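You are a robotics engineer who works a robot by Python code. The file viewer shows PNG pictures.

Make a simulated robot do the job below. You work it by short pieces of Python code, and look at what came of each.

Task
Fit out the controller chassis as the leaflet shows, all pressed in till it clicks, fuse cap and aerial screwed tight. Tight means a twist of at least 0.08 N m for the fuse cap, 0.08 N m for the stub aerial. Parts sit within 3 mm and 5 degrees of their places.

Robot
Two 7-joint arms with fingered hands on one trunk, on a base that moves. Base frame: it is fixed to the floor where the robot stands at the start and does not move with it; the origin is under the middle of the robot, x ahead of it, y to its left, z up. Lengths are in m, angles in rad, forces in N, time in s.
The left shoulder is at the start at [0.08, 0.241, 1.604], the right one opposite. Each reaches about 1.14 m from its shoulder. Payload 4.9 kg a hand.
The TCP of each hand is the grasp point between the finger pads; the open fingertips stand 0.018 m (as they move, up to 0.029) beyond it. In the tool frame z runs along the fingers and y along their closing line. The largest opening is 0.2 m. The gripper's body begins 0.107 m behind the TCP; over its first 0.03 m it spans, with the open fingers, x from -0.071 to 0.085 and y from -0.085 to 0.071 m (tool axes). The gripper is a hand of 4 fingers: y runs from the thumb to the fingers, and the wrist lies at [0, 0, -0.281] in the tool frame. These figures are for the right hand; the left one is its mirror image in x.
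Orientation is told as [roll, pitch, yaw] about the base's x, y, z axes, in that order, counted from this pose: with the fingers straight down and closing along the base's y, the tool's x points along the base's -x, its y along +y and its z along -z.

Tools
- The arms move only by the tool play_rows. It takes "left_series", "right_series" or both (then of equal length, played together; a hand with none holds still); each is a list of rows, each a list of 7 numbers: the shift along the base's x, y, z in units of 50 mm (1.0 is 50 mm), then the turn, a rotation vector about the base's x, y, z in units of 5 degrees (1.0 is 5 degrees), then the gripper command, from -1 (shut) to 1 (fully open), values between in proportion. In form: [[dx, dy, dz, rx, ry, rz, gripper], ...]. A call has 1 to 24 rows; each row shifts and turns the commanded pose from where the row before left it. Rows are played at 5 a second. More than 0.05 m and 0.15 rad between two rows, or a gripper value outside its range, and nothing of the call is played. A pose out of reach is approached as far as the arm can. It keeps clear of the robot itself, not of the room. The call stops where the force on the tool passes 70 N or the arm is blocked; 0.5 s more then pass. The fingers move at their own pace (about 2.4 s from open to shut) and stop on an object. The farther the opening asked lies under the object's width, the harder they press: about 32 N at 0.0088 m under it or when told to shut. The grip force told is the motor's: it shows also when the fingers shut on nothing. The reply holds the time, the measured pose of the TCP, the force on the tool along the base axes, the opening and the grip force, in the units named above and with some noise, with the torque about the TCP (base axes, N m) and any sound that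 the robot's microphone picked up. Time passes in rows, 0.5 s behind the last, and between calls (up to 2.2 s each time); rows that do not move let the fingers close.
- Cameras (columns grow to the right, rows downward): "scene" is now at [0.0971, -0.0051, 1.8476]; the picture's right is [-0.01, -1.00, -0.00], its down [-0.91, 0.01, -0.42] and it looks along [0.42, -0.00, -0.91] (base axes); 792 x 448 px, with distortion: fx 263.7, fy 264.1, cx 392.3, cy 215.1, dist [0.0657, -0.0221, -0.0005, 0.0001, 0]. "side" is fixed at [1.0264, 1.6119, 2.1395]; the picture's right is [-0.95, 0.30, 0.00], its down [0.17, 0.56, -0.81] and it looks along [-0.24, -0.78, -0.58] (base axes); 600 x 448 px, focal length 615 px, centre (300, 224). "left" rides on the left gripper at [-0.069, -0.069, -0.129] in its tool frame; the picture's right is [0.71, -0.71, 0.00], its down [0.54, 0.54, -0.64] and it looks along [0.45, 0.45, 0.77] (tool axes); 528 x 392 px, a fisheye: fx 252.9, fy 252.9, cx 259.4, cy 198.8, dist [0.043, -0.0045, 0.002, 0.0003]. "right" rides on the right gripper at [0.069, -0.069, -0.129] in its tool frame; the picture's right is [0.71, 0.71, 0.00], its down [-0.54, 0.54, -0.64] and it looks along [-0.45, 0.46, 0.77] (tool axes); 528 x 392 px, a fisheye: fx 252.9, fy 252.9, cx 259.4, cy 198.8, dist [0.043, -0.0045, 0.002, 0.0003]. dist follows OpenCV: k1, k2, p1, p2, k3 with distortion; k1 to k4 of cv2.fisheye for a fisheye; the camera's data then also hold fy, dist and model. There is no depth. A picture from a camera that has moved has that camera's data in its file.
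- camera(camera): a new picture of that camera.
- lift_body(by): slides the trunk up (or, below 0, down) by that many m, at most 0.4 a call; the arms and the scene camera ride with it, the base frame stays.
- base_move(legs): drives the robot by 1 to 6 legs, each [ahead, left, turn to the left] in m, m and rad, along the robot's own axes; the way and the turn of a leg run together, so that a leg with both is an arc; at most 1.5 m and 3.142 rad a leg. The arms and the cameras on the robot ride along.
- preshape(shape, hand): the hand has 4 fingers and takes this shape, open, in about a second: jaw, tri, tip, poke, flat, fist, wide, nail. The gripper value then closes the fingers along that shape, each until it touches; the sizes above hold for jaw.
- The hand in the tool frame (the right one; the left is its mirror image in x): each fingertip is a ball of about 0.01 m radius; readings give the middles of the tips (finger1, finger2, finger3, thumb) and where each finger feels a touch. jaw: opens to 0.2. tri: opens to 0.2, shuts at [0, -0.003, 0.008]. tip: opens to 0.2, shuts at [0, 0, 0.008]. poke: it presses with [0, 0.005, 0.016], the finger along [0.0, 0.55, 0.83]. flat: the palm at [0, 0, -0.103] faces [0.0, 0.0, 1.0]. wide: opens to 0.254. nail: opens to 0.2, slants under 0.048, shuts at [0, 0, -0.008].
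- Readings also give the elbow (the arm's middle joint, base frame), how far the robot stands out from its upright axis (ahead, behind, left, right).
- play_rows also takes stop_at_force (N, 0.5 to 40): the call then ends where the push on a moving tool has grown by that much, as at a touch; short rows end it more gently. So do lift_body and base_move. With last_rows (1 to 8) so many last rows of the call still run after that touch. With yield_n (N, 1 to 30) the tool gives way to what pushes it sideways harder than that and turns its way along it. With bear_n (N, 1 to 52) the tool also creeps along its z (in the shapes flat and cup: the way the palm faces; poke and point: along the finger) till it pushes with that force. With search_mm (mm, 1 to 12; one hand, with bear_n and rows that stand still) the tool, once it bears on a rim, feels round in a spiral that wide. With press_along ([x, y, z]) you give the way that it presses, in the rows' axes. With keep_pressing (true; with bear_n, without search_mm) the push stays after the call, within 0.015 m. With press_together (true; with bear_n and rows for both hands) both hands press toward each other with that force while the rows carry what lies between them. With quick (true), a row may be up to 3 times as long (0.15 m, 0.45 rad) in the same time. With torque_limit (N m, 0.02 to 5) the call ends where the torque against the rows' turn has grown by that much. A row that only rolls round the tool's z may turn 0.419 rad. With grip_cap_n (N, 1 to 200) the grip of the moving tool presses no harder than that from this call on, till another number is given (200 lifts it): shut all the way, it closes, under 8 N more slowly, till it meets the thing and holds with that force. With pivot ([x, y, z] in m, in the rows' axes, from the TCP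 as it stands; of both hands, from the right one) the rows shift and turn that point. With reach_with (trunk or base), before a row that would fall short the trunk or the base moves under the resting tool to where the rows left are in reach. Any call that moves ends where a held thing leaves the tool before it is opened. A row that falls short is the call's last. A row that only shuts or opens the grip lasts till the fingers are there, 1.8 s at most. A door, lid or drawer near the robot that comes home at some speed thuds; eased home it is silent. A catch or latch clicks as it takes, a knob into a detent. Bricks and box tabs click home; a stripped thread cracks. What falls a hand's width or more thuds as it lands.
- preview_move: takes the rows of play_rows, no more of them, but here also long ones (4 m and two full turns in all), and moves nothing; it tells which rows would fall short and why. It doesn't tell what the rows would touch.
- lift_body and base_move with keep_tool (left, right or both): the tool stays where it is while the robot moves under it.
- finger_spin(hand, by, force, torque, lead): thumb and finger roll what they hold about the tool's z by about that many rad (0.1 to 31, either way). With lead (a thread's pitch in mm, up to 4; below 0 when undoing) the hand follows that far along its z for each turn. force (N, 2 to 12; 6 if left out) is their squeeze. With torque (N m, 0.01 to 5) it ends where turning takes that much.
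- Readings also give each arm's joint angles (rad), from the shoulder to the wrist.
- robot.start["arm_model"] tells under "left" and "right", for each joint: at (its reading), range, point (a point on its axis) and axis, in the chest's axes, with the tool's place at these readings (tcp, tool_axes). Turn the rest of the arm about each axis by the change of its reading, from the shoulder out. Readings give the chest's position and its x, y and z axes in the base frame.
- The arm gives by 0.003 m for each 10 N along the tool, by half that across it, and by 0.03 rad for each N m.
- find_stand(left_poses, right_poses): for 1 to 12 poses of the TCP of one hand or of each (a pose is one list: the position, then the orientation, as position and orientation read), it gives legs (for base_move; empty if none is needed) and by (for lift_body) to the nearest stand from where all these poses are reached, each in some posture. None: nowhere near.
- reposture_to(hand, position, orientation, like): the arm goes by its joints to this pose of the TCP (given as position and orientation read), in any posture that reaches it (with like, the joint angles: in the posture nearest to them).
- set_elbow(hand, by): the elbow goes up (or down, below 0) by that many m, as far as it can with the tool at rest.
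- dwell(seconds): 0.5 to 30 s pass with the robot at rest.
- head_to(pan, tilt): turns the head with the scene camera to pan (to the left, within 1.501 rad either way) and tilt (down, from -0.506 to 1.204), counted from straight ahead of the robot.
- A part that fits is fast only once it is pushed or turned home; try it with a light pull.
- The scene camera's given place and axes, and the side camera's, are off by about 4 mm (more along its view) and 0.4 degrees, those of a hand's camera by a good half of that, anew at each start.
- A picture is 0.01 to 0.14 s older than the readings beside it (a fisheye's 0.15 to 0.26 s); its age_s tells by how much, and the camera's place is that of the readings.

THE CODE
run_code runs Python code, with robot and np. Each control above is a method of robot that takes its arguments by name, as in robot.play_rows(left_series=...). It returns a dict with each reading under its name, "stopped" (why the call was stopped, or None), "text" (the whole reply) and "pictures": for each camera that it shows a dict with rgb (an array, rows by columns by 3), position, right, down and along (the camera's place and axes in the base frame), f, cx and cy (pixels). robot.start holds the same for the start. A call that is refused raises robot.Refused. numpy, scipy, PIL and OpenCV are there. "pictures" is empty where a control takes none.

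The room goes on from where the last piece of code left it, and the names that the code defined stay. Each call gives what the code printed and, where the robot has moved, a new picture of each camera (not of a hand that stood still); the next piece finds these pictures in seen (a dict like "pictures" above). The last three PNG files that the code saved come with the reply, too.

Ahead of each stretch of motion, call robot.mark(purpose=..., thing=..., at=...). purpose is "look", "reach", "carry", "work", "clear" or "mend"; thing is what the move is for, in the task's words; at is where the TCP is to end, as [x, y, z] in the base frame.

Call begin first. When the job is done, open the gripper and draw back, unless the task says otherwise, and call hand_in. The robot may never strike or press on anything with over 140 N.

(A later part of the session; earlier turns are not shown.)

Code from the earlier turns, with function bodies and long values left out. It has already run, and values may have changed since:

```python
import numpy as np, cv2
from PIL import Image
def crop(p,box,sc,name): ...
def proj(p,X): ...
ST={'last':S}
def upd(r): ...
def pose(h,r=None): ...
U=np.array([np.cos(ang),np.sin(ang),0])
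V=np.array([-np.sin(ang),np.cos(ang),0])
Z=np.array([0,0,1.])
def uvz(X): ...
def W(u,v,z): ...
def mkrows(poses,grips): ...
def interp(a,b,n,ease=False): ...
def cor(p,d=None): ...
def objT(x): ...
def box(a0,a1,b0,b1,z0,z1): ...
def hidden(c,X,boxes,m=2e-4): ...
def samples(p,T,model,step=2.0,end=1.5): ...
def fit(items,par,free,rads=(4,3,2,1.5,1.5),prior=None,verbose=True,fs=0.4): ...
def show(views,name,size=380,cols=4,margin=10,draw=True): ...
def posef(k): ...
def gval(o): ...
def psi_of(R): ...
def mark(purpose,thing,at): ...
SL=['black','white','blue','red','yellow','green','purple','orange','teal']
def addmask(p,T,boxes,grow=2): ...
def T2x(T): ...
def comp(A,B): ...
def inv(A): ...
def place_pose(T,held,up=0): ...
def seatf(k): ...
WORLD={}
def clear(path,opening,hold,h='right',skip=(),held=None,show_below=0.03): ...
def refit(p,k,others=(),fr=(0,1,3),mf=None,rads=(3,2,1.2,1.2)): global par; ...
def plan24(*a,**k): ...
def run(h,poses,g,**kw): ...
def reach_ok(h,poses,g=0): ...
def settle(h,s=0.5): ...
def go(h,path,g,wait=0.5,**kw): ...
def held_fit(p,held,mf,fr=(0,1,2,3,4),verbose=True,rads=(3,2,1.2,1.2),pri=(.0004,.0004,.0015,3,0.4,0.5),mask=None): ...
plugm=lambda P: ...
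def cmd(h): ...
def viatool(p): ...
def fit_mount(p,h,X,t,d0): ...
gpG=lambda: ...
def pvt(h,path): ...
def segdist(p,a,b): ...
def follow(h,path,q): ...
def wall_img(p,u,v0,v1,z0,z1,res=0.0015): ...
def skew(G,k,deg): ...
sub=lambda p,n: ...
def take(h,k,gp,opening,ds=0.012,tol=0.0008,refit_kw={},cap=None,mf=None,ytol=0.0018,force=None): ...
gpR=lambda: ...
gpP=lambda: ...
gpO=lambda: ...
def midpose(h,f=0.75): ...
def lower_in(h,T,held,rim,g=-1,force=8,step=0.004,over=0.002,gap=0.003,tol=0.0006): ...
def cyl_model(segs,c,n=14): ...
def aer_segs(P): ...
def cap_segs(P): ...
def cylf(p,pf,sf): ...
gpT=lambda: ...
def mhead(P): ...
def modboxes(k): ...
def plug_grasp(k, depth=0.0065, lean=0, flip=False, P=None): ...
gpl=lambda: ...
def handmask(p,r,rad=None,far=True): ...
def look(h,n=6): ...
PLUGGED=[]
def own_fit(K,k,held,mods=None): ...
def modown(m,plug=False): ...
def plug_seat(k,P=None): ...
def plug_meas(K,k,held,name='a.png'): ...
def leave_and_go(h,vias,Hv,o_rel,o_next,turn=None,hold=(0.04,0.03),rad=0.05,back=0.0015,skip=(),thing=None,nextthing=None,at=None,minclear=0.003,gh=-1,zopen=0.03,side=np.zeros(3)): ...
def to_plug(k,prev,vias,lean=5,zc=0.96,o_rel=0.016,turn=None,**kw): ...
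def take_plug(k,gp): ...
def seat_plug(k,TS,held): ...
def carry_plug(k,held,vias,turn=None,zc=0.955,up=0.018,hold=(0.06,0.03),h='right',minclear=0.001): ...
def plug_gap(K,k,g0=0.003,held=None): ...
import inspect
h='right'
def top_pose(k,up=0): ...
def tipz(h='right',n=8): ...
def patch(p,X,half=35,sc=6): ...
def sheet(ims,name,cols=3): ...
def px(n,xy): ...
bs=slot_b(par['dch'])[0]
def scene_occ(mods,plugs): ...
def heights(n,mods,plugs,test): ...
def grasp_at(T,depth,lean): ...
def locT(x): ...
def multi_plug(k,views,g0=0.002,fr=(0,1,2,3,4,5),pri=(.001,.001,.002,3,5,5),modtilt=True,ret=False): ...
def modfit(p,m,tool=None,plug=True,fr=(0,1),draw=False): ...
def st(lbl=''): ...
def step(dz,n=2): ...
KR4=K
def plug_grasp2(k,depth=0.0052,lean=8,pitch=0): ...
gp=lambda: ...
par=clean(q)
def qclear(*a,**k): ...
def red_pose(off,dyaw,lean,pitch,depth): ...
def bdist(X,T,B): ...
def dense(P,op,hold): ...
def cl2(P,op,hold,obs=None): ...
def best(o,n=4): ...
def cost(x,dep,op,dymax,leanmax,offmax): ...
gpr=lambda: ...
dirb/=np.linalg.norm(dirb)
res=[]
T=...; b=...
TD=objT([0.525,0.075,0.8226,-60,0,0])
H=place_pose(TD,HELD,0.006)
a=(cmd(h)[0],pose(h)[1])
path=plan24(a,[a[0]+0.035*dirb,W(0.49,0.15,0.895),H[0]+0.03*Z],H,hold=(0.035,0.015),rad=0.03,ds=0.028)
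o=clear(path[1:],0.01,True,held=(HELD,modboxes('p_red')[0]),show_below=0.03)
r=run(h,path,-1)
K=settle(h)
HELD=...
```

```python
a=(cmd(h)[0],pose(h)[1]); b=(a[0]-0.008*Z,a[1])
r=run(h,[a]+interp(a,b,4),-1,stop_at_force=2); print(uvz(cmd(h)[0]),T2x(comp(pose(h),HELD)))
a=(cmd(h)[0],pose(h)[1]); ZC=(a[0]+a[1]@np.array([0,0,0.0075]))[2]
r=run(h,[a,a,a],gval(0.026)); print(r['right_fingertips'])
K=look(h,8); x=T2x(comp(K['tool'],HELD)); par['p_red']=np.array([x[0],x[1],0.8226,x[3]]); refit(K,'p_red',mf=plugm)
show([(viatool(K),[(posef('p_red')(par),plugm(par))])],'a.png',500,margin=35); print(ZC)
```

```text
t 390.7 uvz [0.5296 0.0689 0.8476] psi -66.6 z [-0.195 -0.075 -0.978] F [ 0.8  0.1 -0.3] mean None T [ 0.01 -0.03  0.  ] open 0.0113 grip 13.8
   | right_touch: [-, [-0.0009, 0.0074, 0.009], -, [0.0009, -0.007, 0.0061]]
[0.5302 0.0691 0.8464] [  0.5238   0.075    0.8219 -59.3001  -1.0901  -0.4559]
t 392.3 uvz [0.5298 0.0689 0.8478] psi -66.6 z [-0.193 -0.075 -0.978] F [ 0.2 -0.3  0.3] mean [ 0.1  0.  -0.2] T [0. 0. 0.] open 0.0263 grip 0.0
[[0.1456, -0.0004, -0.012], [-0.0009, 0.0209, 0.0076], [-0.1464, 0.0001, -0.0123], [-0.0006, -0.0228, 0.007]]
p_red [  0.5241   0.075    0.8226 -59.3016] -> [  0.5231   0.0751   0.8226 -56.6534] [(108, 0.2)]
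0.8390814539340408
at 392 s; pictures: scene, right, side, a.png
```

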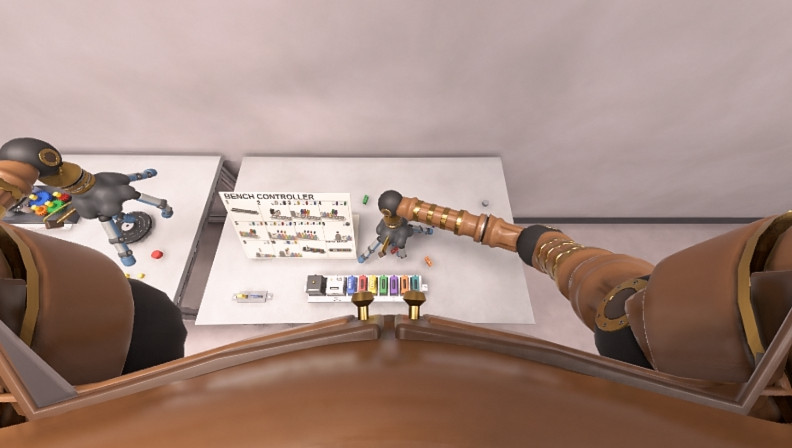

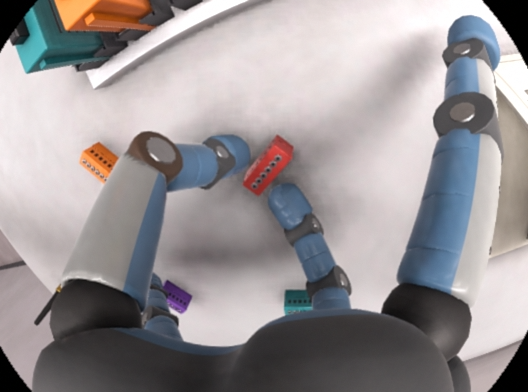

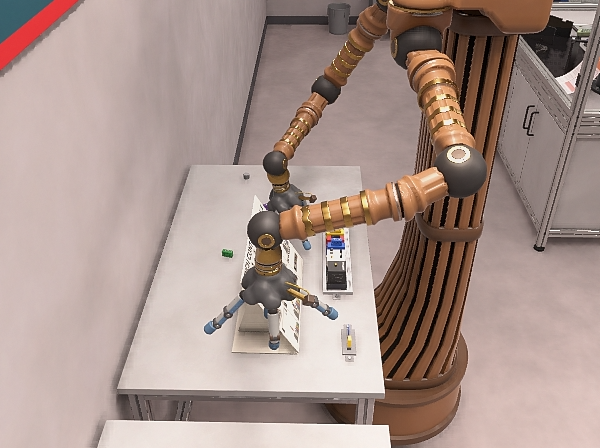

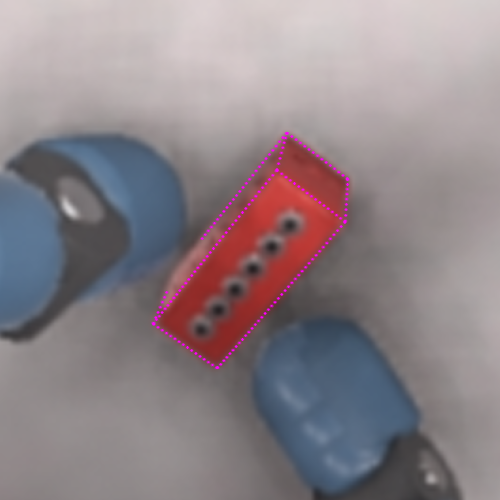

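```python
gp=lambda:plug_grasp2('p_red',depth=0.0028,lean=0); G=gp()
a=pose(h)
r=run(h,[a]+interp(a,G,3)+[G],gval(0.026))
K=look(h,8); refit(K,'p_red',mf=plugm); G=gp(); a=pose(h); e=a[1].T@(G[0]-a[0]); print('to go',e,'dpsi',psi_of(G[1])-psi_of(a[1]),'meas-cmd',uvz(a[0]-cmd(h)[0]))
q=fit([(viatool(K),lambda P:objT(P['h']),plugm)],dict(par,h=T2x(posef('p_red')(par))),{'h':[0,1,2,3]},rads=(2,1.2),verbose=False); print('z by size',q['h'])
show([(viatool(K),[(posef('p_red')(par),plugm(par))])],'a.png',500,margin=35)
```

```text
t 393.6 uvz [0.5233 0.0757 0.8471] psi -56.4 z [-0.002  0.005 -1.   ] F [ 0.6 -1.1  0.4] mean None T [-0.    0.03 -0.01] open 0.0263 grip 0.0
p_red [  0.5231   0.0751   0.8226 -56.6534] -> [  0.5222   0.0748   0.8226 -57.1181] [(93, 0.18)]
to go [-0.0001 -0.0014 -0.0017] dpsi -0.7603185334262648 meas-cmd [-0.0001 -0.0004 -0.0001]
z by size [  0.5231   0.0748   0.8213 -56.8623   0.       0.    ]
at 394 s; pictures: scene, right, side, a.png
```

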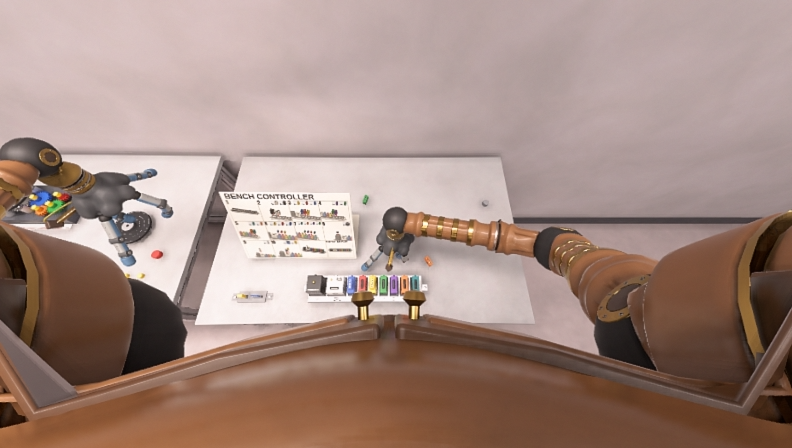

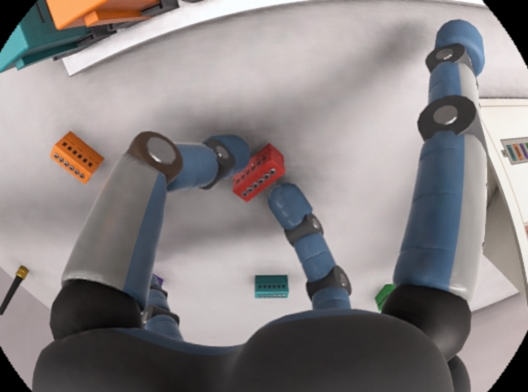

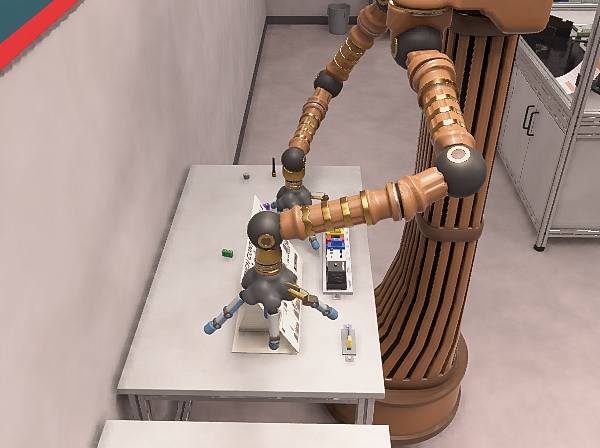

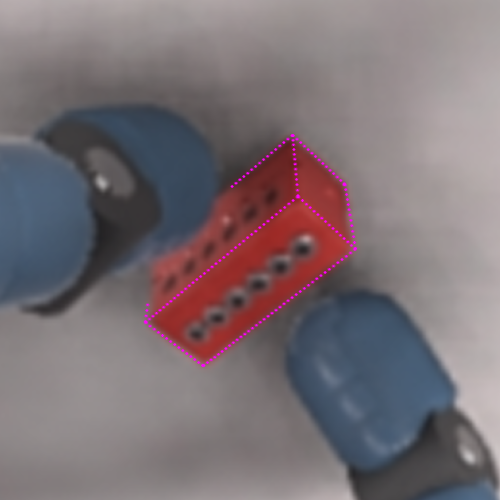

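```python
a=pose(h); r=run(h,[a,a,a],-1,grip_cap_n=200); print(r['right_fingertips'],r['right_touch'])
K=look(h,8); HELD=comp(inv(K['tool']),objT([q['h'][0],q['h'][1],q['h'][2]+pose(h)[0][2]-0.8471,q['h'][3],0,0]))
for it in range(2): HELD=held_fit(K,HELD,plugm,pri=(.001,.001,.001,4,3,3),fr=(0,1,2,3,4,5),rads=(3,2,1.2))
print('pinch in plug frame',comp(inv(HELD),(np.array([0,0,0.0075]),np.eye(3)))[0])
a=(cmd(h)[0],pose(h)[1]); H=place_pose(plug_seat('p_red'),HELD,0.016)
path=plan24(a,[W(*uvz(a[0])[:2],0.93),W(0.47,0.11,0.975),W(*uvz(H[0])[:2],0.975)],H,hold=(0.09,0.03),rad=0.05)
print(len(path)); o=clear(path[1:],0.008,True,held=(HELD,modboxes('p_red')[0]),show_below=0.03)
print(pvt(h,path))
```

```text
t 395.3 uvz [0.5232 0.0754 0.8471] psi -56.5 z [-0.002  0.002 -1.   ] F [-0.2 -0.6 -1.6] mean [-0.1 -0.1  0.3] T [ 0.01 -0.02  0.03] open 0.0106 grip 32.4
   | right_touch: [-, [-0.0001, 0.0082, 0.0072], -, [0.0002, -0.0061, 0.0068]]
[[0.1269, -0.0005, 0.0006], [-0.0002, 0.0138, 0.0068], [-0.1303, -0.0004, -0.0009], [0.0, -0.0122, 0.007]] [None, [-0.0001, 0.0082, 0.0072], None, [0.0002, -0.0061, 0.0068]]
held [  0.5231   0.0748   0.8213 -56.8623  -0.       0.    ] change [ 0.0007  0.      0.0004 -1.7766 -1.0574  0.7953] [(63, 0.6)]
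held [  0.5237   0.0748   0.8217 -58.6389  -1.0574   0.7953] change [ 0.0003  0.      0.0003  0.3506 -0.4903  0.194 ] [(65, 0.32)]
pinch in plug frame [-0.0013 -0.0008  0.0176]
13
clear: {'red': 0.0085, 'p_yellow': 0.0095, 'p_blue': 0.0117, 'yellow': 0.0214, 'blue': 0.0237, 'table': 0.0259}
every row is in reach
at 395 s; pictures: scene, right, side
```

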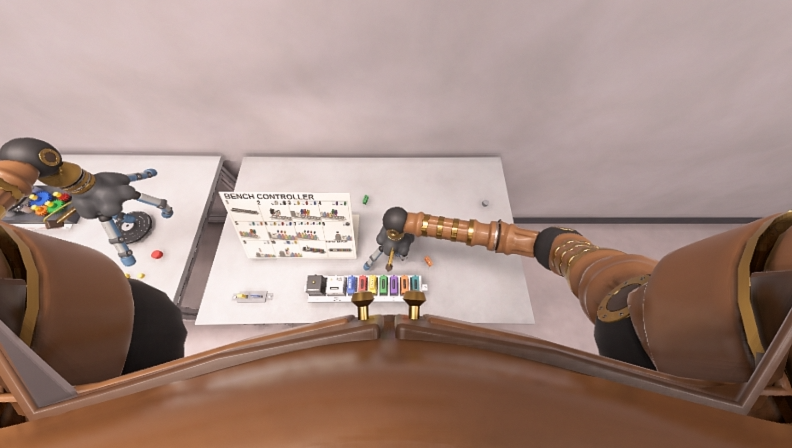

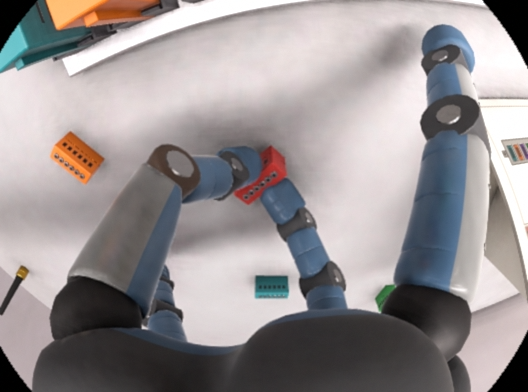

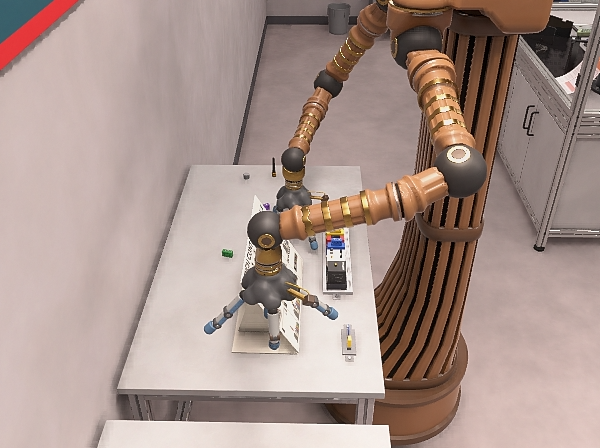

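```python
mark('carry','red plug',place_pose(plug_seat('p_red'),HELD)[0])
K=go(h,path,-1); KM5=K; print('q',ST['last']['right_joint angles'],'meas-cmd',uvz(pose(h)[0]-cmd(h)[0]))
def pinch_held(K,held,n=2):
    for it in range(n): held=held_fit(K,held,plugm,pri=(.001,.001,.0008,3,2,2),fr=(0,1,2,3,4,5),rads=(3,2,1.2),verbose=False)
    print('plug',T2x(comp(K['tool'],held)),'pinch in plug frame',comp(inv(held),(np.array([0,np.mean([t[1] for t in ST['last']['right_fingertips'][1::2]]),0.0075]),np.eye(3)))[0]); return held
def own_seat(K,k,held,name='a.png'):
    m=k[2:]; i=SL.index(m); pm=addmask(viatool(K),comp(K['tool'],held),modboxes(k),2)
    occ=[box(-0.033,0.033,-0.3,0.3,0,0.0205)]
    for j in (i-1,i+1):
        if 2<=j<9:
            off=np.array([0,bs[j]-bs[i],0]); occ+=[B+off for B in mhead(par)[1]]
            if 'p_'+SL[j] in PLUGGED: occ.append(plugm(par)[1][0]+off+[0,0,0.0605])
    def mf(P):
        e,bx=mhead(P); return [(a,b) for a,b in e if max(a[2],b[2])>0.03],bx+occ
    T0=plug_seat(k); x0=T2x((T0[0]-par['dmod'][2]*Z,T0[1])); outs=[]
    for d in ((0,0),(.0015,.0015),(-.0015,-.0015),(.0015,-.0015),(-.0015,.0015)):
        x=x0.copy(); x[:2]+=d; q=fit([(pm,lambda P:objT(P['h']),mf)],dict(par,h=x),{'h':[0,1]},rads=(3,2,1.2),verbose=False); outs.append((q['_res'][0][1]/np.sqrt(q['_res'][0][0]),q['h'],q['_res']))
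    outs.sort(key=lambda t:t[0]); x=outs[0][1]; print('module shift',[((o[1]-x0)[:2]*1e3).round(1).tolist()+[o[2][0]] for o in outs])
    o,R=objT(x); TS=(o+par['dmod'][2]*Z,R); Th=comp(K['tool'],held); print('plug-seat',T2x(Th)-T2x(TS))
    if name: show([(pm,[((o,R),mf(par))]),(viatool(K),[(Th,plugm(par))])],name,500,margin=10)
    return TS
HELD=pinch_held(K,HELD); TS=own_seat(K,'p_red',HELD)
```

```text
t 398.1 uvz [0.3756 0.1935 0.9375] psi 1.8 z [ 0.005  0.029 -1.   ] F [ 0.4 -0.7  0.3] mean None T [0.   0.02 0.04] open 0.0106 grip 31.8
   | right_touch: [-, [0.0, 0.0074, 0.0075], -, [-0.0003, -0.0054, 0.0072]]
   err [-0.0024 -0.      0.0005] q [0.33, 0.738, -2.101, 1.988, 0.593, -1.536, 0.311] elbow [ 0.49 -0.21  1.26]
q [0.33, 0.738, -2.101, 1.988, 0.593, -1.536, 0.311] meas-cmd [-0.0016  0.      0.0005]
plug [ 0.3767  0.1939  0.9131  1.3074 -0.4142 -0.3627] pinch in plug frame [-0.0011 -0.0004  0.0174]
module shift [[0.6, -1.5, (53, 0.28)], [-1.0, -3.0, (76, 0.41)], [-1.0, 2.1, (33, 0.31)], [0.4, -2.9, (73, 0.47)], [0.4, -2.9, (73, 0.48)]]
plug-seat [-0.0031  0.0017  0.0167  1.3578 -0.4142 -0.3627]
at 399 s; pictures: scene, right, side, a.png
```

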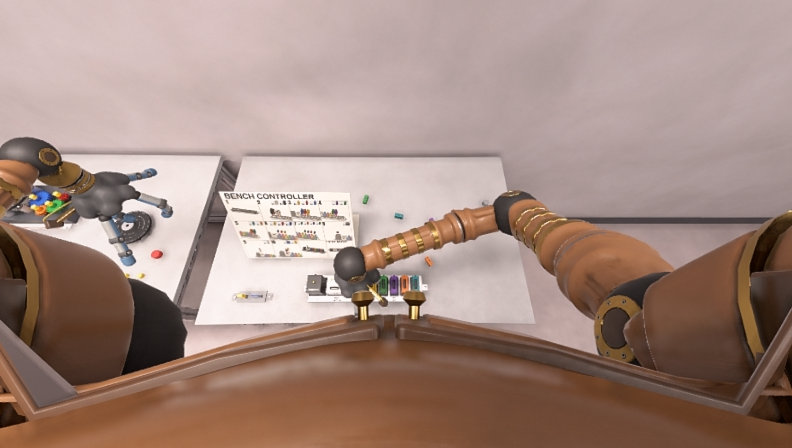

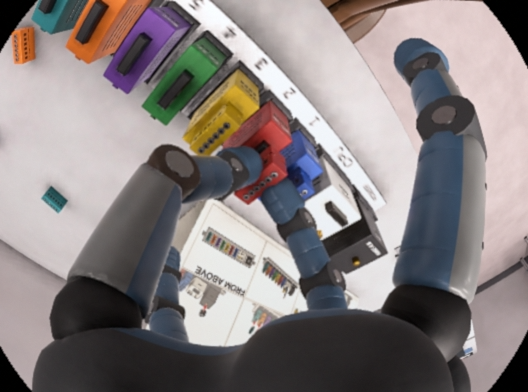

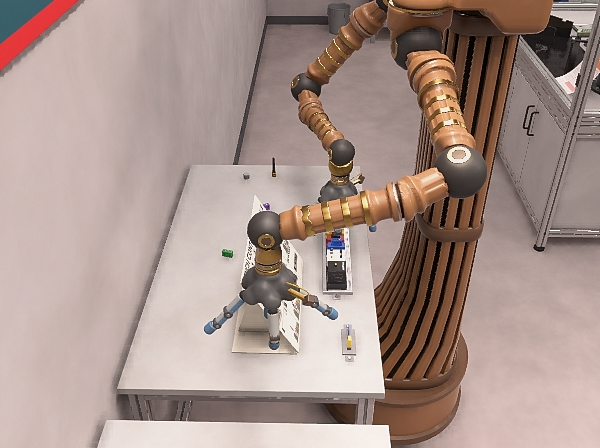

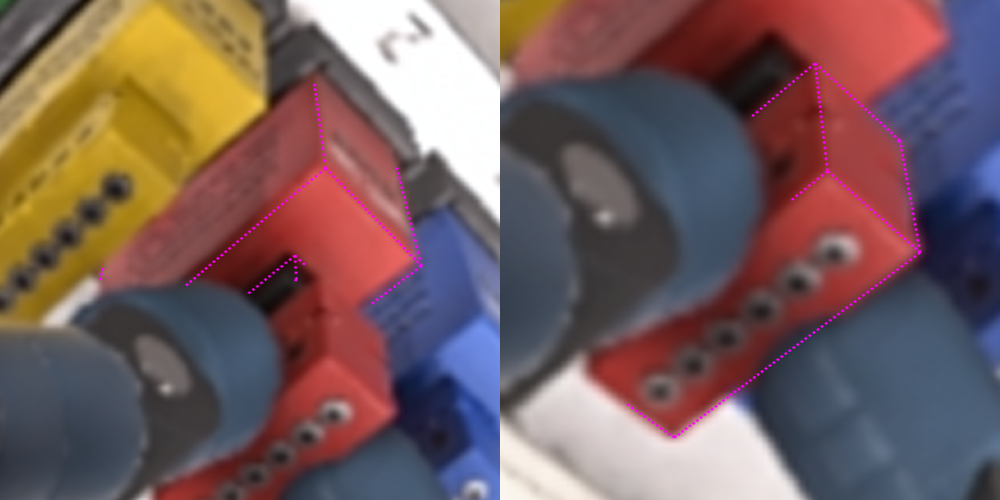

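```python
K=look(h,20); KM5=K
pm=addmask(viatool(K),comp(K['tool'],HELD),modboxes('p_red'),1)
def draw(p,models,boxpx,sc,name=None):
    im=Image.fromarray(p['rgb']).crop(boxpx).resize(((boxpx[2]-boxpx[0])*sc,(boxpx[3]-boxpx[1])*sc),Image.BICUBIC); A=np.array(im); c=cor(p)
    for (T,E,col) in models:
        for a,b in E:
            X=T[0]+np.array([a+(b-a)*t for t in np.linspace(0,1,max(3,int(np.linalg.norm(b-a)/0.0007)))])@T[1].T
            for q in (proj(c,X)+0.5-np.array(boxpx[:2]))*sc: cv2.circle(A,(int(q[0]),int(q[1])),1,col,-1)
    im=Image.fromarray(A)
    if name: im.save(name)
    return im
T0=plug_seat('p_red'); x0=T2x((T0[0]-0.06*Z,T0[1]))
Etop=[(a,b) for a,b in mhead(par)[0] if min(a[2],b[2])>0.059]
ims=[draw(pm,[],(235,92,305,162),9)]
for d in ((0.0006,-0.0015),(0.0004,-0.0029)):
    x=x0.copy(); x[:2]+=d; ims.append(draw(pm,[(objT(x),Etop,(0,255,0))],(235,92,305,162),9))
sheet(ims,'a.png',3)
```

```text
at 399 s; pictures: a.png
```

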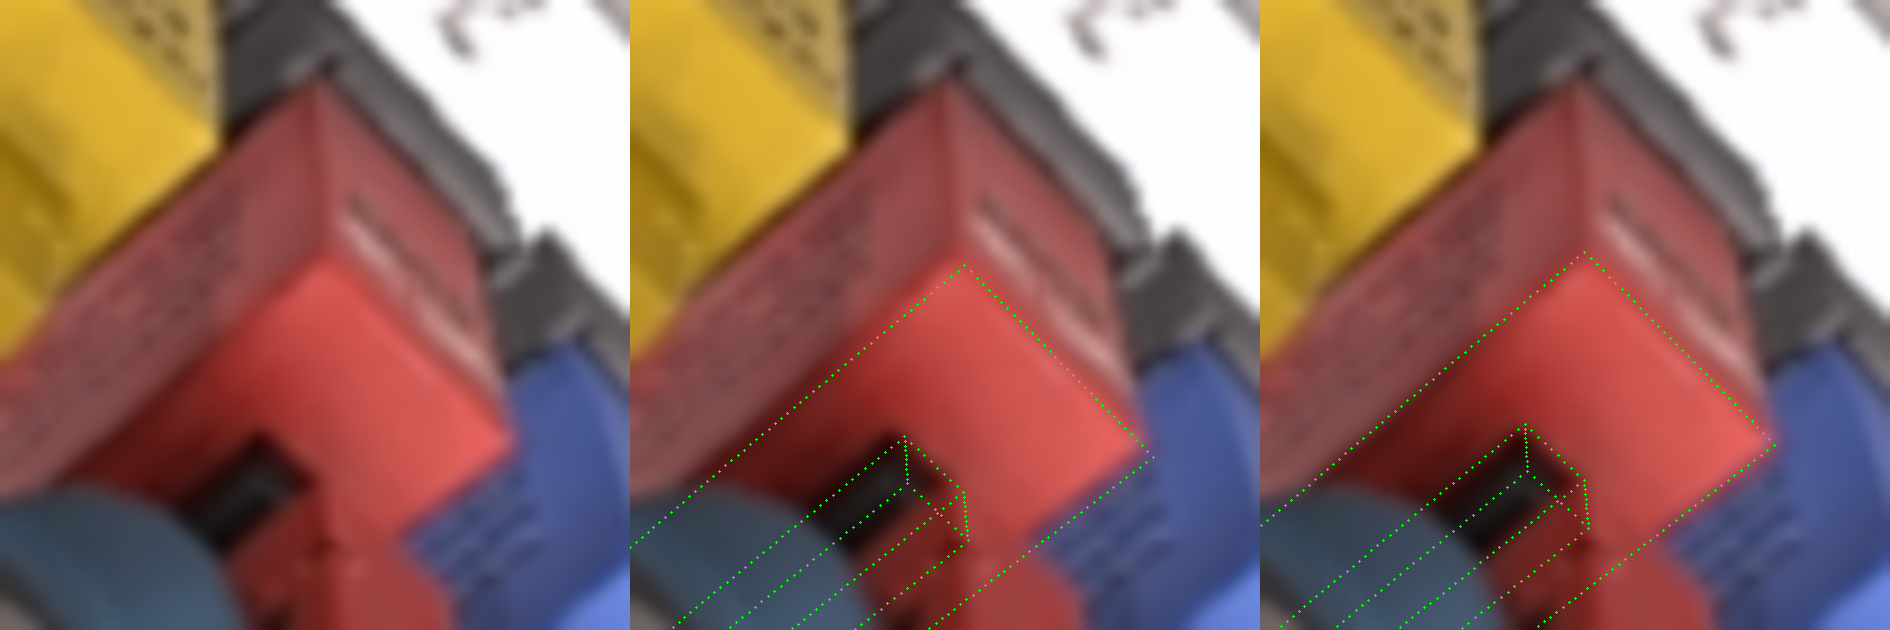

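```python
def topfit(p,m,d0=(0,0),rads=(2.5,1.5,1.2),held=None):
    pm=viatool(p); i=SL.index(m)
    if held is not None: pm=addmask(pm,comp(p['tool'],held),modboxes('p_red'),1)
    occ=[]
    for j in range(2,9):
        off=np.array([0,bs[j]-bs[i],0])
        if j!=i and abs(j-i)==1: occ+=[B+off for B in mhead(par)[1]]
        if abs(j-i)<=1 and 'p_'+SL[j] in PLUGGED: occ.append(plugm(par)[1][0]+off+[0,0,0.0605])
    def mf(P):
        e,bx=mhead(P); return [(a,b) for a,b in e if min(a[2],b[2])>0.05],bx+occ
    x0=T2x(seatf(m)(par)); x0[2]+=0.0003; x=x0.copy(); x[:2]+=d0
    q=fit([(pm,lambda P:objT(P['h']),mf)],dict(par,h=x),{'h':[0,1]},rads=rads,verbose=False)
    return q['h'],(q['h']-x0)[:2]*1e3,q['_res'][0]
for p,n in ((KR4,'KR4'),(KM5,'KM5')):
    for m in SL[2:]:
        o=[topfit(p,m,d,held=HELD if p is KM5 else None) for d in ((0,0),(0,-0.0015),(0,-0.003))]
        print(n,m,[(x[1].round(1).tolist(),x[2]) for x in o])
```

```text
KR4 blue [([-0.7, -0.4], (58, 0.28)), ([-0.7, -0.4], (59, 0.26)), ([-0.7, -0.4], (59, 0.26))]
KR4 red [([0.4, -0.8], (69, 0.29)), ([0.5, -0.8], (70, 0.24)), ([0.5, -3.7], (55, 0.34))]
KR4 yellow [([0.1, 0.4], (60, 0.15)), ([0.1, -1.3], (48, 0.13)), ([0.1, -4.7], (62, 0.12))]
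KR4 green [([0.7, -0.3], (185, 0.23)), ([0.7, -0.3], (184, 0.26)), ([0.7, -1.7], (106, 0.27))]
KR4 purple [([-0.1, 1.0], (169, 0.31)), ([0.0, -2.1], (120, 0.23)), ([0.0, -2.1], (117, 0.25))]
KR4 orange [([0.8, 1.0], (146, 0.3)), ([0.8, 1.0], (148, 0.3)), ([1.0, -2.9], (93, 0.33))]
KR4 teal [([0.5, 0.4], (70, 0.2)), ([0.5, 0.4], (69, 0.21)), ([0.4, -4.0], (34, 0.35))]
KM5 blue [([-1.6, -2.0], (30, 0.18)), ([-1.6, -2.0], (30, 0.17)), ([-1.6, -2.0], (30, 0.16))]
KM5 red [([-0.3, 1.5], (32, 0.35)), ([-0.2, -3.6], (55, 0.26)), ([-0.2, -3.6], (55, 0.27))]
KM5 yellow [([-0.7, -1.1], (61, 0.2)), ([-0.7, -1.1], (61, 0.19)), ([-0.7, -2.8], (53, 0.31))]
KM5 green [([-0.2, -1.6], (186, 0.18)), ([-0.2, -1.6], (187, 0.17)), ([-0.2, -1.6], (186, 0.15))]
KM5 purple [([-0.9, -0.1], (179, 0.15)), ([-0.9, -0.1], (180, 0.15)), ([-0.9, -1.3], (164, 0.31))]
KM5 orange [([-0.1, -0.1], (134, 0.28)), ([-0.0, -0.1], (134, 0.28)), ([0.1, -4.3], (78, 0.45))]
KM5 teal [([-0.3, -0.9], (44, 0.11)), ([-0.3, -0.9], (44, 0.11)), ([-0.3, -0.9], (44, 0.11))]
at 399 s; pictures: none, as the robot has not moved
```

```python
x,d,_=topfit(KM5,'red',(0,-0.003),held=HELD); o,R=objT(x); TS=(o+0.06*Z,R)
def over(TS,held,gap=0.0108):
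    m=pose(h); P1=place_pose(TS,held,gap)
    r=run(h,[m]+interp(m,P1,2)+[P1],-1); K=settle(h,0.5) if False else look(h,10); return K
K=over(TS,HELD); KM6=K
HELD=pinch_held(K,HELD,1)
c=[topfit(K,'red',d0,held=HELD) for d0 in ((0,-0.002),(0,-0.0035))]; print([(y[1].round(1),y[2]) for y in c],[topfit(K,m,(0,-0.001))[1].round(1) for m in ('yellow','green','purple')])
x=max(c,key=lambda y:y[2][0])[0]; o,R=objT(x); TS=(o+0.06*Z,R); print('plug-seat',T2x(comp(K['tool'],HELD))-T2x(TS))
draw(viatool(K),[((o,R),Etop,(0,255,0)),(comp(K['tool'],HELD),plugm(par)[0],(255,255,0))],(225,92,315,212),7,'a.png')
```

```text
t 399.5 uvz [0.3818 0.1896 0.932 ] psi 0.8 z [ 0.003  0.035 -0.999] F [ 0.5  0.2 -0.2] mean None T [-0.01  0.02  0.03] open 0.0106 grip 32.1
   | right_touch: [-, [-0.0003, 0.0086, 0.0074], -, [-0.0006, -0.0064, 0.0076]]
plug [ 0.3828  0.1911  0.9071  0.2631 -0.0156  0.2592] pinch in plug frame [-0.0012 -0.0004  0.0174]
[(array([-0. , -1.5]), (43, 0.22)), (array([-0. , -1.5]), (44, 0.22))] [array([-0.3, -1.3]), array([-0.2,  0.1]), array([1. , 0.2])]
plug-seat [ 0.0029 -0.0018  0.0106  0.3136 -0.0156  0.2592]
at 400 s; pictures: scene, right, side, a.png
```

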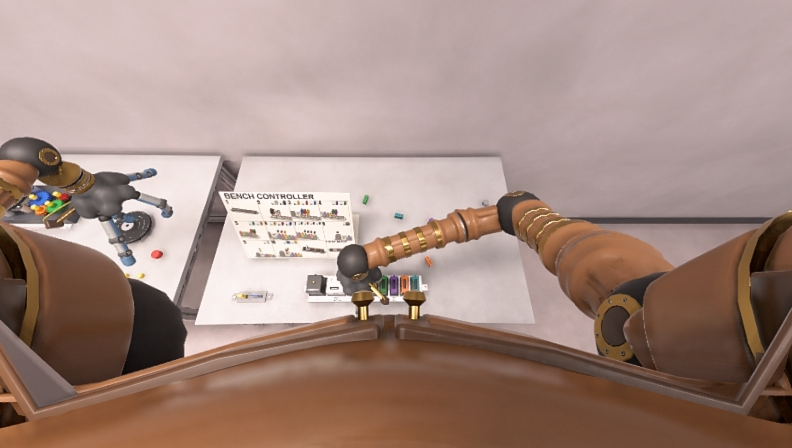

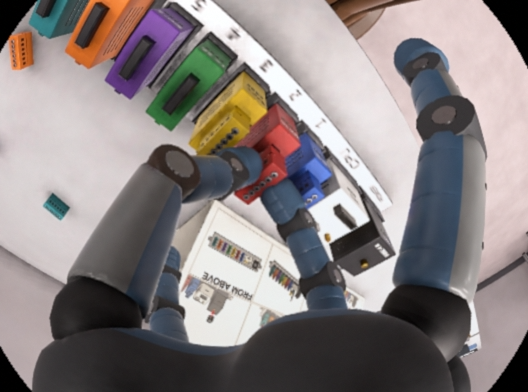

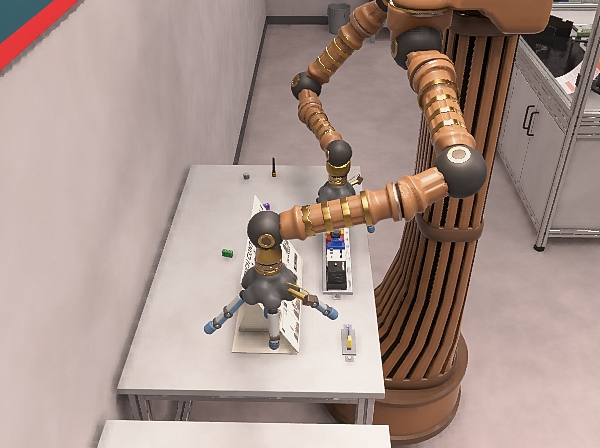

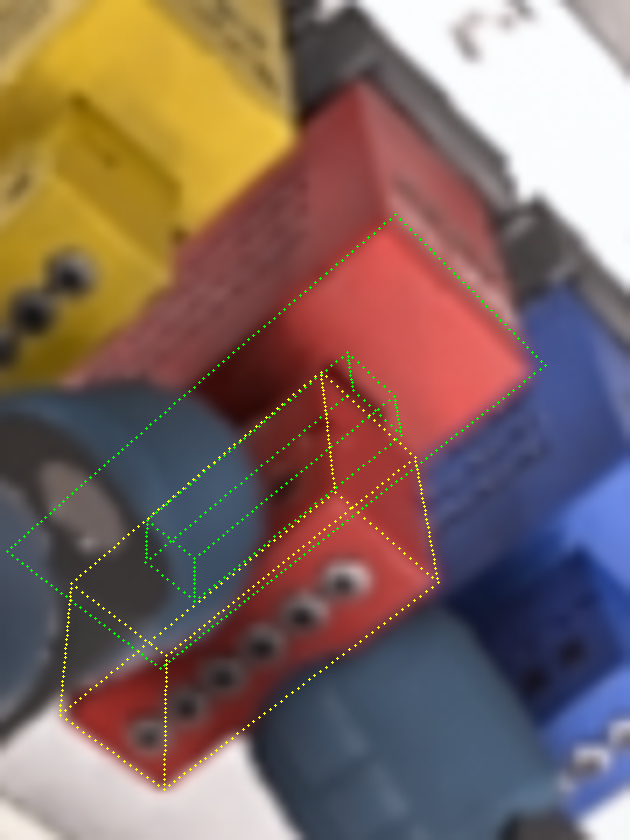

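```python
from scipy.ndimage import map_coordinates, gaussian_filter
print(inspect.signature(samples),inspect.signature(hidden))
def vis_samples(p,T,E,Bx,ds=0.0008):
    c=cor(p); X=[];Dv=[]
    for a,b in E:
        L=np.linalg.norm(b-a); n=max(2,int(L/ds))
        for t in (np.arange(n)+.5)/n: X.append(a+(b-a)*t); Dv.append((b-a)/L)
    X=np.array(X); Dv=np.array(Dv); cl=T[1].T@(c['position']-T[0]); ok=np.ones(len(X),bool)
    for B in Bx:
        d=cl-X; d/=np.linalg.norm(d,axis=1,keepdims=True); d[abs(d)<1e-9]=1e-9
        t0=(B[0]+1e-4-X)/d; t1=(B[1]-1e-4-X)/d; tn=np.minimum(t0,t1).max(1); tf=np.maximum(t0,t1).min(1); ok&=~((tf>tn)&(tf>2e-4))
    return X[ok],Dv[ok]
def gridfit(p,T,E,Bx,R=0.004,st=0.0002,plot=None):
    c=cor(p); X,Dv=vis_samples(p,T,E,Bx); Xw=T[0]+X@T[1].T; q=proj(c,Xw); t=proj(c,Xw+Dv@T[1].T*1e-4)-q; t/=np.linalg.norm(t,axis=1,keepdims=True); n=np.c_[-t[:,1],t[:,0]]
    Ju=(proj(c,Xw+U*1e-3)-q)*1e3; Jv=(proj(c,Xw+V*1e-3)-q)*1e3
    img=np.sqrt(p['rgb'].astype(float)+5); g=np.arange(-R,R+1e-9,st); Sx=np.zeros((len(g),len(g)))
    m=p.get('mask'); ok=np.ones(len(q),bool) if m is None else ~cv2.dilate(m.astype(np.uint8),np.ones((3,3),np.uint8)).astype(bool)[np.clip(q[:,1].round().astype(int),0,391),np.clip(q[:,0].round().astype(int),0,527)]
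    q,n,Ju,Jv=q[ok],n[ok],Ju[ok],Jv[ok]
    Q=q[None,None]+g[:,None,None,None]*Ju[None,None]+g[None,:,None,None]*Jv[None,None]
    def smp(P): return np.stack([map_coordinates(img[...,k],[P[...,1],P[...,0]],order=1) for k in range(3)],-1)
    d1=smp(Q+0.7*n)-smp(Q-0.7*n); d2=smp(Q+2.0*n)-smp(Q-2.0*n)
    s=np.sqrt(np.clip((d1*d2).sum(-1),0,None)); Sx=np.sqrt(s+0.05).mean(-1)
    i,j=np.unravel_index(Sx.argmax(),Sx.shape)
    return np.array([g[i],g[j]]),Sx,ok.sum()
def modtop(p,m,held=None,hk=None,R=0.005):
    pm=viatool(p); i=SL.index(m)
    if held is not None: pm=addmask(pm,comp(p['tool'],held),modboxes(hk),1)
    occ=[]
    for j in range(2,9):
        off=np.array([0,bs[j]-bs[i],0])
        if abs(j-i)==1: occ+=[B+off for B in mhead(par)[1]]
        if abs(j-i)<=1 and 'p_'+SL[j] in PLUGGED: occ.append(plugm(par)[1][0]+off+[0,0,0.0605])
    e,bx=mhead(par); E=[(a,b) for a,b in e if min(a[2],b[2])>0.05]
    x0=T2x(seatf(m)(par)); x0[2]+=0.0003
    d,Sx,n=gridfit(pm,objT(x0),E,bx+occ,R=R); x=x0.copy(); x[:2]+=d
    return x,d*1e3,Sx,n
ims=[]
for p in (KM5,KM6):
    for m in ('red','yellow','green','purple'):
        x,d,Sx,n=modtop(p,m,HELD,'p_red'); print(m,d.round(1),n,Sx.max().round(2),end=' | ')
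        if m=='red': ims.append(draw(viatool(p),[(objT(x),Etop,(0,255,0))],(235,92,305,162),8)); ims.append(Image.fromarray(((Sx-Sx.min())/np.ptp(Sx)*255).astype(np.uint8)).convert('RGB').resize((560,560))); xr=x
    print()
sheet(ims,'a.png',2)
o,R=objT(xr); TS=(o+0.06*Z,R); print('plug-seat',T2x(comp(KM6['tool'],HELD))-T2x(TS))
```

```text
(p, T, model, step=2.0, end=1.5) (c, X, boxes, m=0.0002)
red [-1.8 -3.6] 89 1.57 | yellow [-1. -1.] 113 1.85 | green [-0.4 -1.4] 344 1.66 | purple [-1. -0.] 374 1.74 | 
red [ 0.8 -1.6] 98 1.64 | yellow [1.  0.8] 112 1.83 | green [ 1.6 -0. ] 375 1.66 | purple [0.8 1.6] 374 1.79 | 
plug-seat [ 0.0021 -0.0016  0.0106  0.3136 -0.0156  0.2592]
at 400 s; pictures: a.png
```

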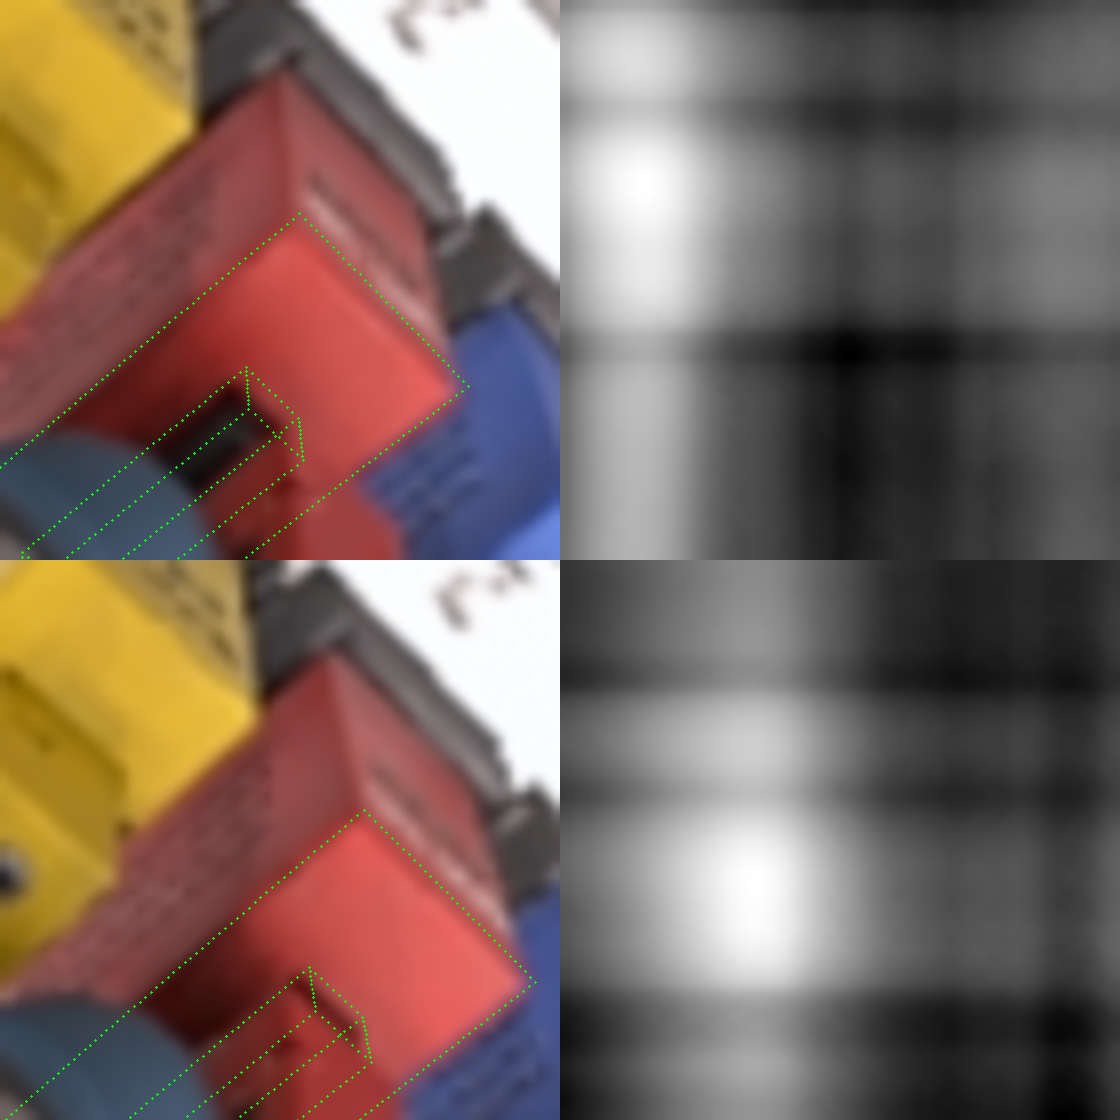

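```python
REF={m:modtop(KM5,m,HELD,'p_red')[1] for m in ('yellow','green','purple')}; REF['red']=np.array([-0.2,-3.55])
def seat_by_ref(K,m,held,refs):
    sh=np.mean([modtop(K,r_,held,'p_'+m)[1]-REF[r_] for r_ in refs],0); x=T2x(seatf(m)(par)); x[2]+=0.0603; x[:2]+=(REF[m]+sh)/1e3; return objT(x)
a=pose(h); b=(a[0]+W(-0.0012,0.0014,-0.001),a[1])
r=run(h,[a,b,b],-1); K=look(h,10)
TS=seat_by_ref(K,'red',HELD,('yellow','green','purple')); print('plug-seat',T2x(comp(K['tool'],HELD))-T2x(TS), 'cmd',uvz(cmd(h)[0]))
```

```text
t 400.1 uvz [0.38   0.192  0.9318] psi 0.8 z [ 0.003  0.035 -0.999] F [ 0.3 -0.4  0.2] mean None T [-0.01 -0.    0.  ] open 0.0106 grip 31.9
   | right_touch: [-, [-0.0001, 0.0074, 0.0071], -, [-0.0001, -0.0048, 0.0072]]
plug-seat [ 0.0007 -0.0006  0.0104  0.3136 -0.0156  0.2592] cmd [0.3793 0.1908 0.931 ]
at 400 s; pictures: scene, side
```

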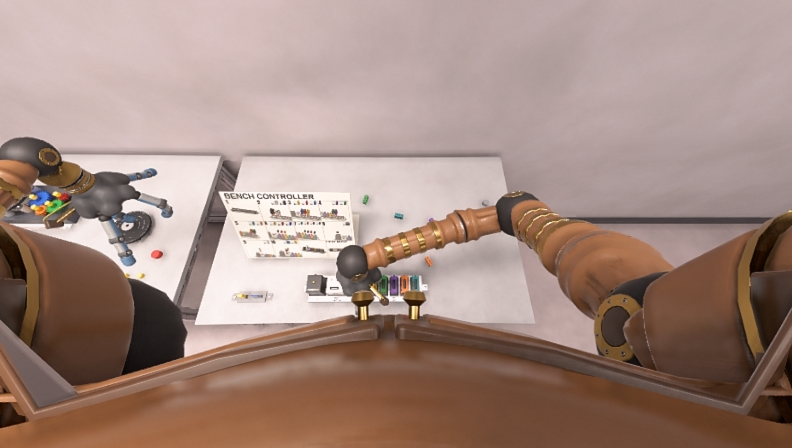

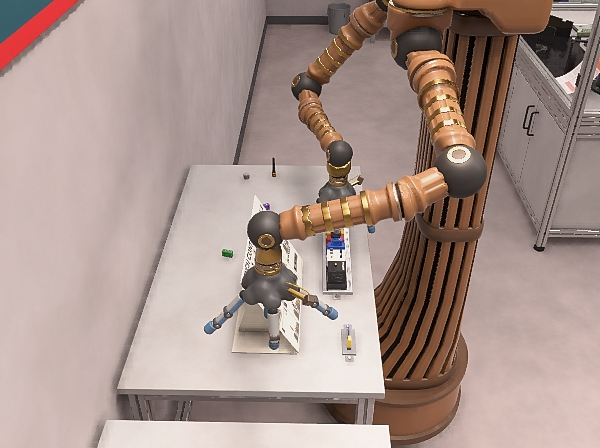

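```python
def gapnow(T,held): return (T2x(comp(pose(h),held))-T2x(T))[2]
def push(dz,side=(0,0),n=4,rests=2,g=-1,**kw):
    a=(cmd(h)[0],pose(h)[1]); b=(a[0]+W(side[0],side[1],dz),a[1]); r=robot.play_rows(right_series=mkrows([a]+interp(a,b,n)+[b]*rests,g),**kw); upd(r)
    F=uvz(np.array(r.get('right_mean force',r['right_contact_force'])))
    print('t %.1f cmd z %.4f meas'%(r['time_s'],cmd(h)[0][2]),uvz(pose(h)[0]).round(4),'gap %.1f'%(gapnow(TS,HELD)*1e3),'F',F.round(1),'T',r['right_torque'],r.get('heard'),r['stopped'],r.get('right_touch'))
    return F,r
mark('work','red plug',place_pose(TS,HELD)[0])
a=(cmd(h)[0],pose(h)[1]); b=(a[0]+W(-0.0004,0.0005,-0.001),a[1]); c=(b[0]-0.0072*Z,a[1])
r=run(h,[a,b]+interp(b,c,4)+[c,c],-1); F=uvz(np.array(r['right_mean force'])); print('gap',gapnow(TS,HELD),F)
if F[2]<10.5 and gapnow(TS,HELD)<0.0068:
    F,r=push(-0.008,(0,0.0015),4)
K=look(h,8); crop(K,(195,85,335,215),6,'a.png')
```

```text
t 401.6 uvz [0.378  0.1916 0.9256] psi 0.8 z [ 0.006  0.037 -0.999] F [-0.4 -0.9  7.6] mean [-0.6 -0.3  8.5] T [ 0.01  0.01 -0.01] open 0.0107 grip 32.2
   | right_touch: [-, [-0.0001, 0.0076, 0.0065], -, [0.0, -0.0059, 0.0068]]
gap 0.0042275250389867125 [-0.6088 -0.3222  8.5   ]
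t 402.9 cmd z 0.9147 meas [0.3791 0.1919 0.9197] gap -1.7 F [ 0.1 -2.2 18. ] T [0.16, -0.01, 0.02] snap None [None, [-0.0003, 0.0121, 0.0059], None, [0.0002, -0.0065, 0.0073]]
at 403 s; pictures: scene, right, side, a.png
```

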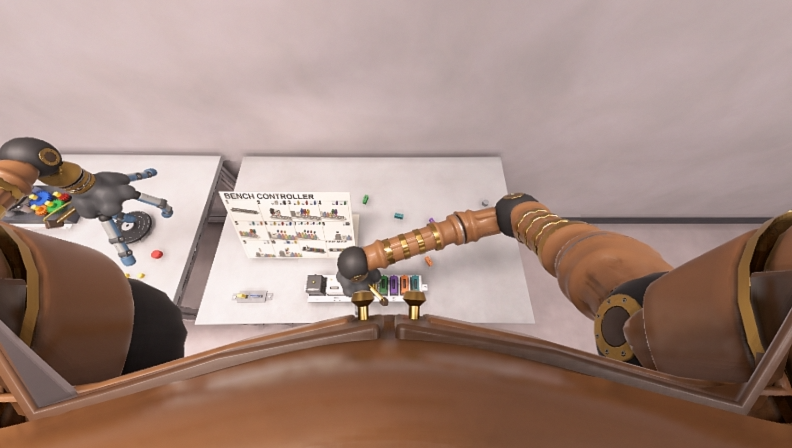

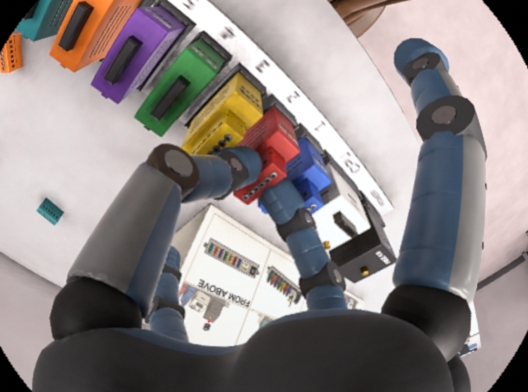

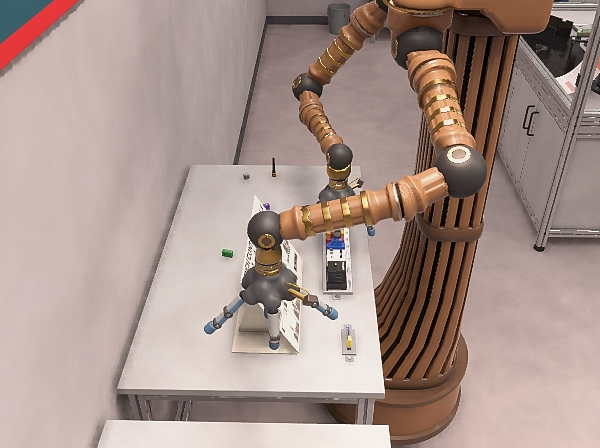

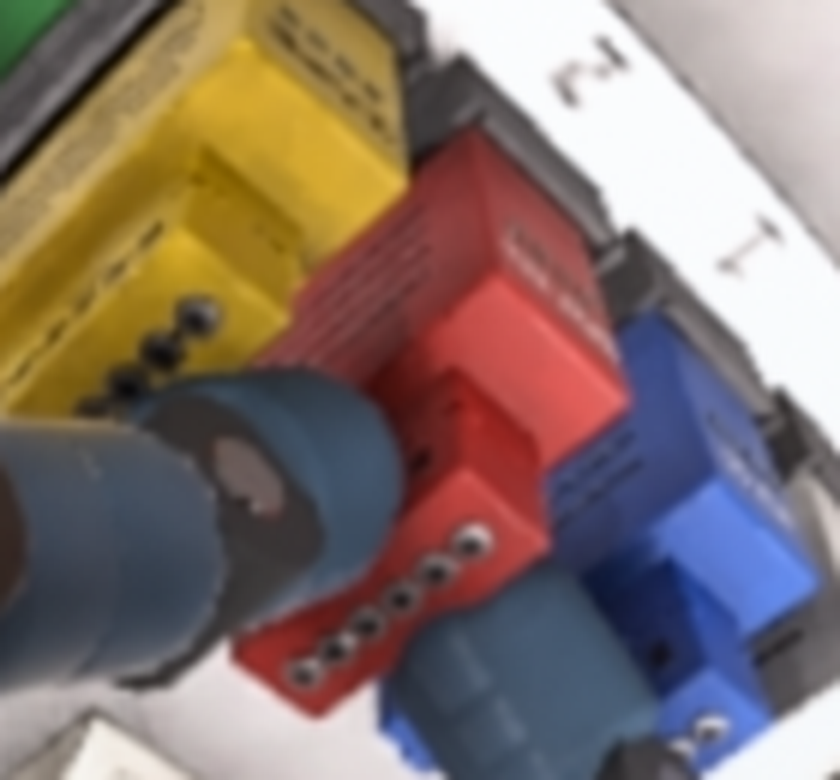

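```python
F,r=push(0.0068,n=3)
for i in range(3):
    if F[2]<-3.0 or r.get('heard'): break
    F,r=push(float(np.clip((F[2]+4)*0.00035,0.0007,0.002)),n=1)
K=look(h,8); crop(K,(195,85,335,215),6,'a.png'); print(r['right_fingertips'])
```

```text
t 404.0 cmd z 0.9215 meas [0.3794 0.1913 0.9213] gap -0.1 F [-0.1  0.  -0.4] T [0.01, -0.01, 0.03] None None [None, [0.0001, 0.0087, 0.0074], None, [0.0002, -0.0057, 0.0067]]
t 404.7 cmd z 0.9230 meas [0.3794 0.1918 0.9216] gap 0.2 F [ 0.  -1.6 -4. ] T [0.0, 0.03, 0.0] None None [None, [-0.0002, 0.009, 0.0067], None, [-0.0002, -0.006, 0.0074]]
[[0.1154, -0.0004, 0.0062], [-0.0002, 0.0138, 0.0068], [-0.1159, 0.0001, 0.007], [0.0, -0.0122, 0.007]]
at 405 s; pictures: scene, side, a.png
```

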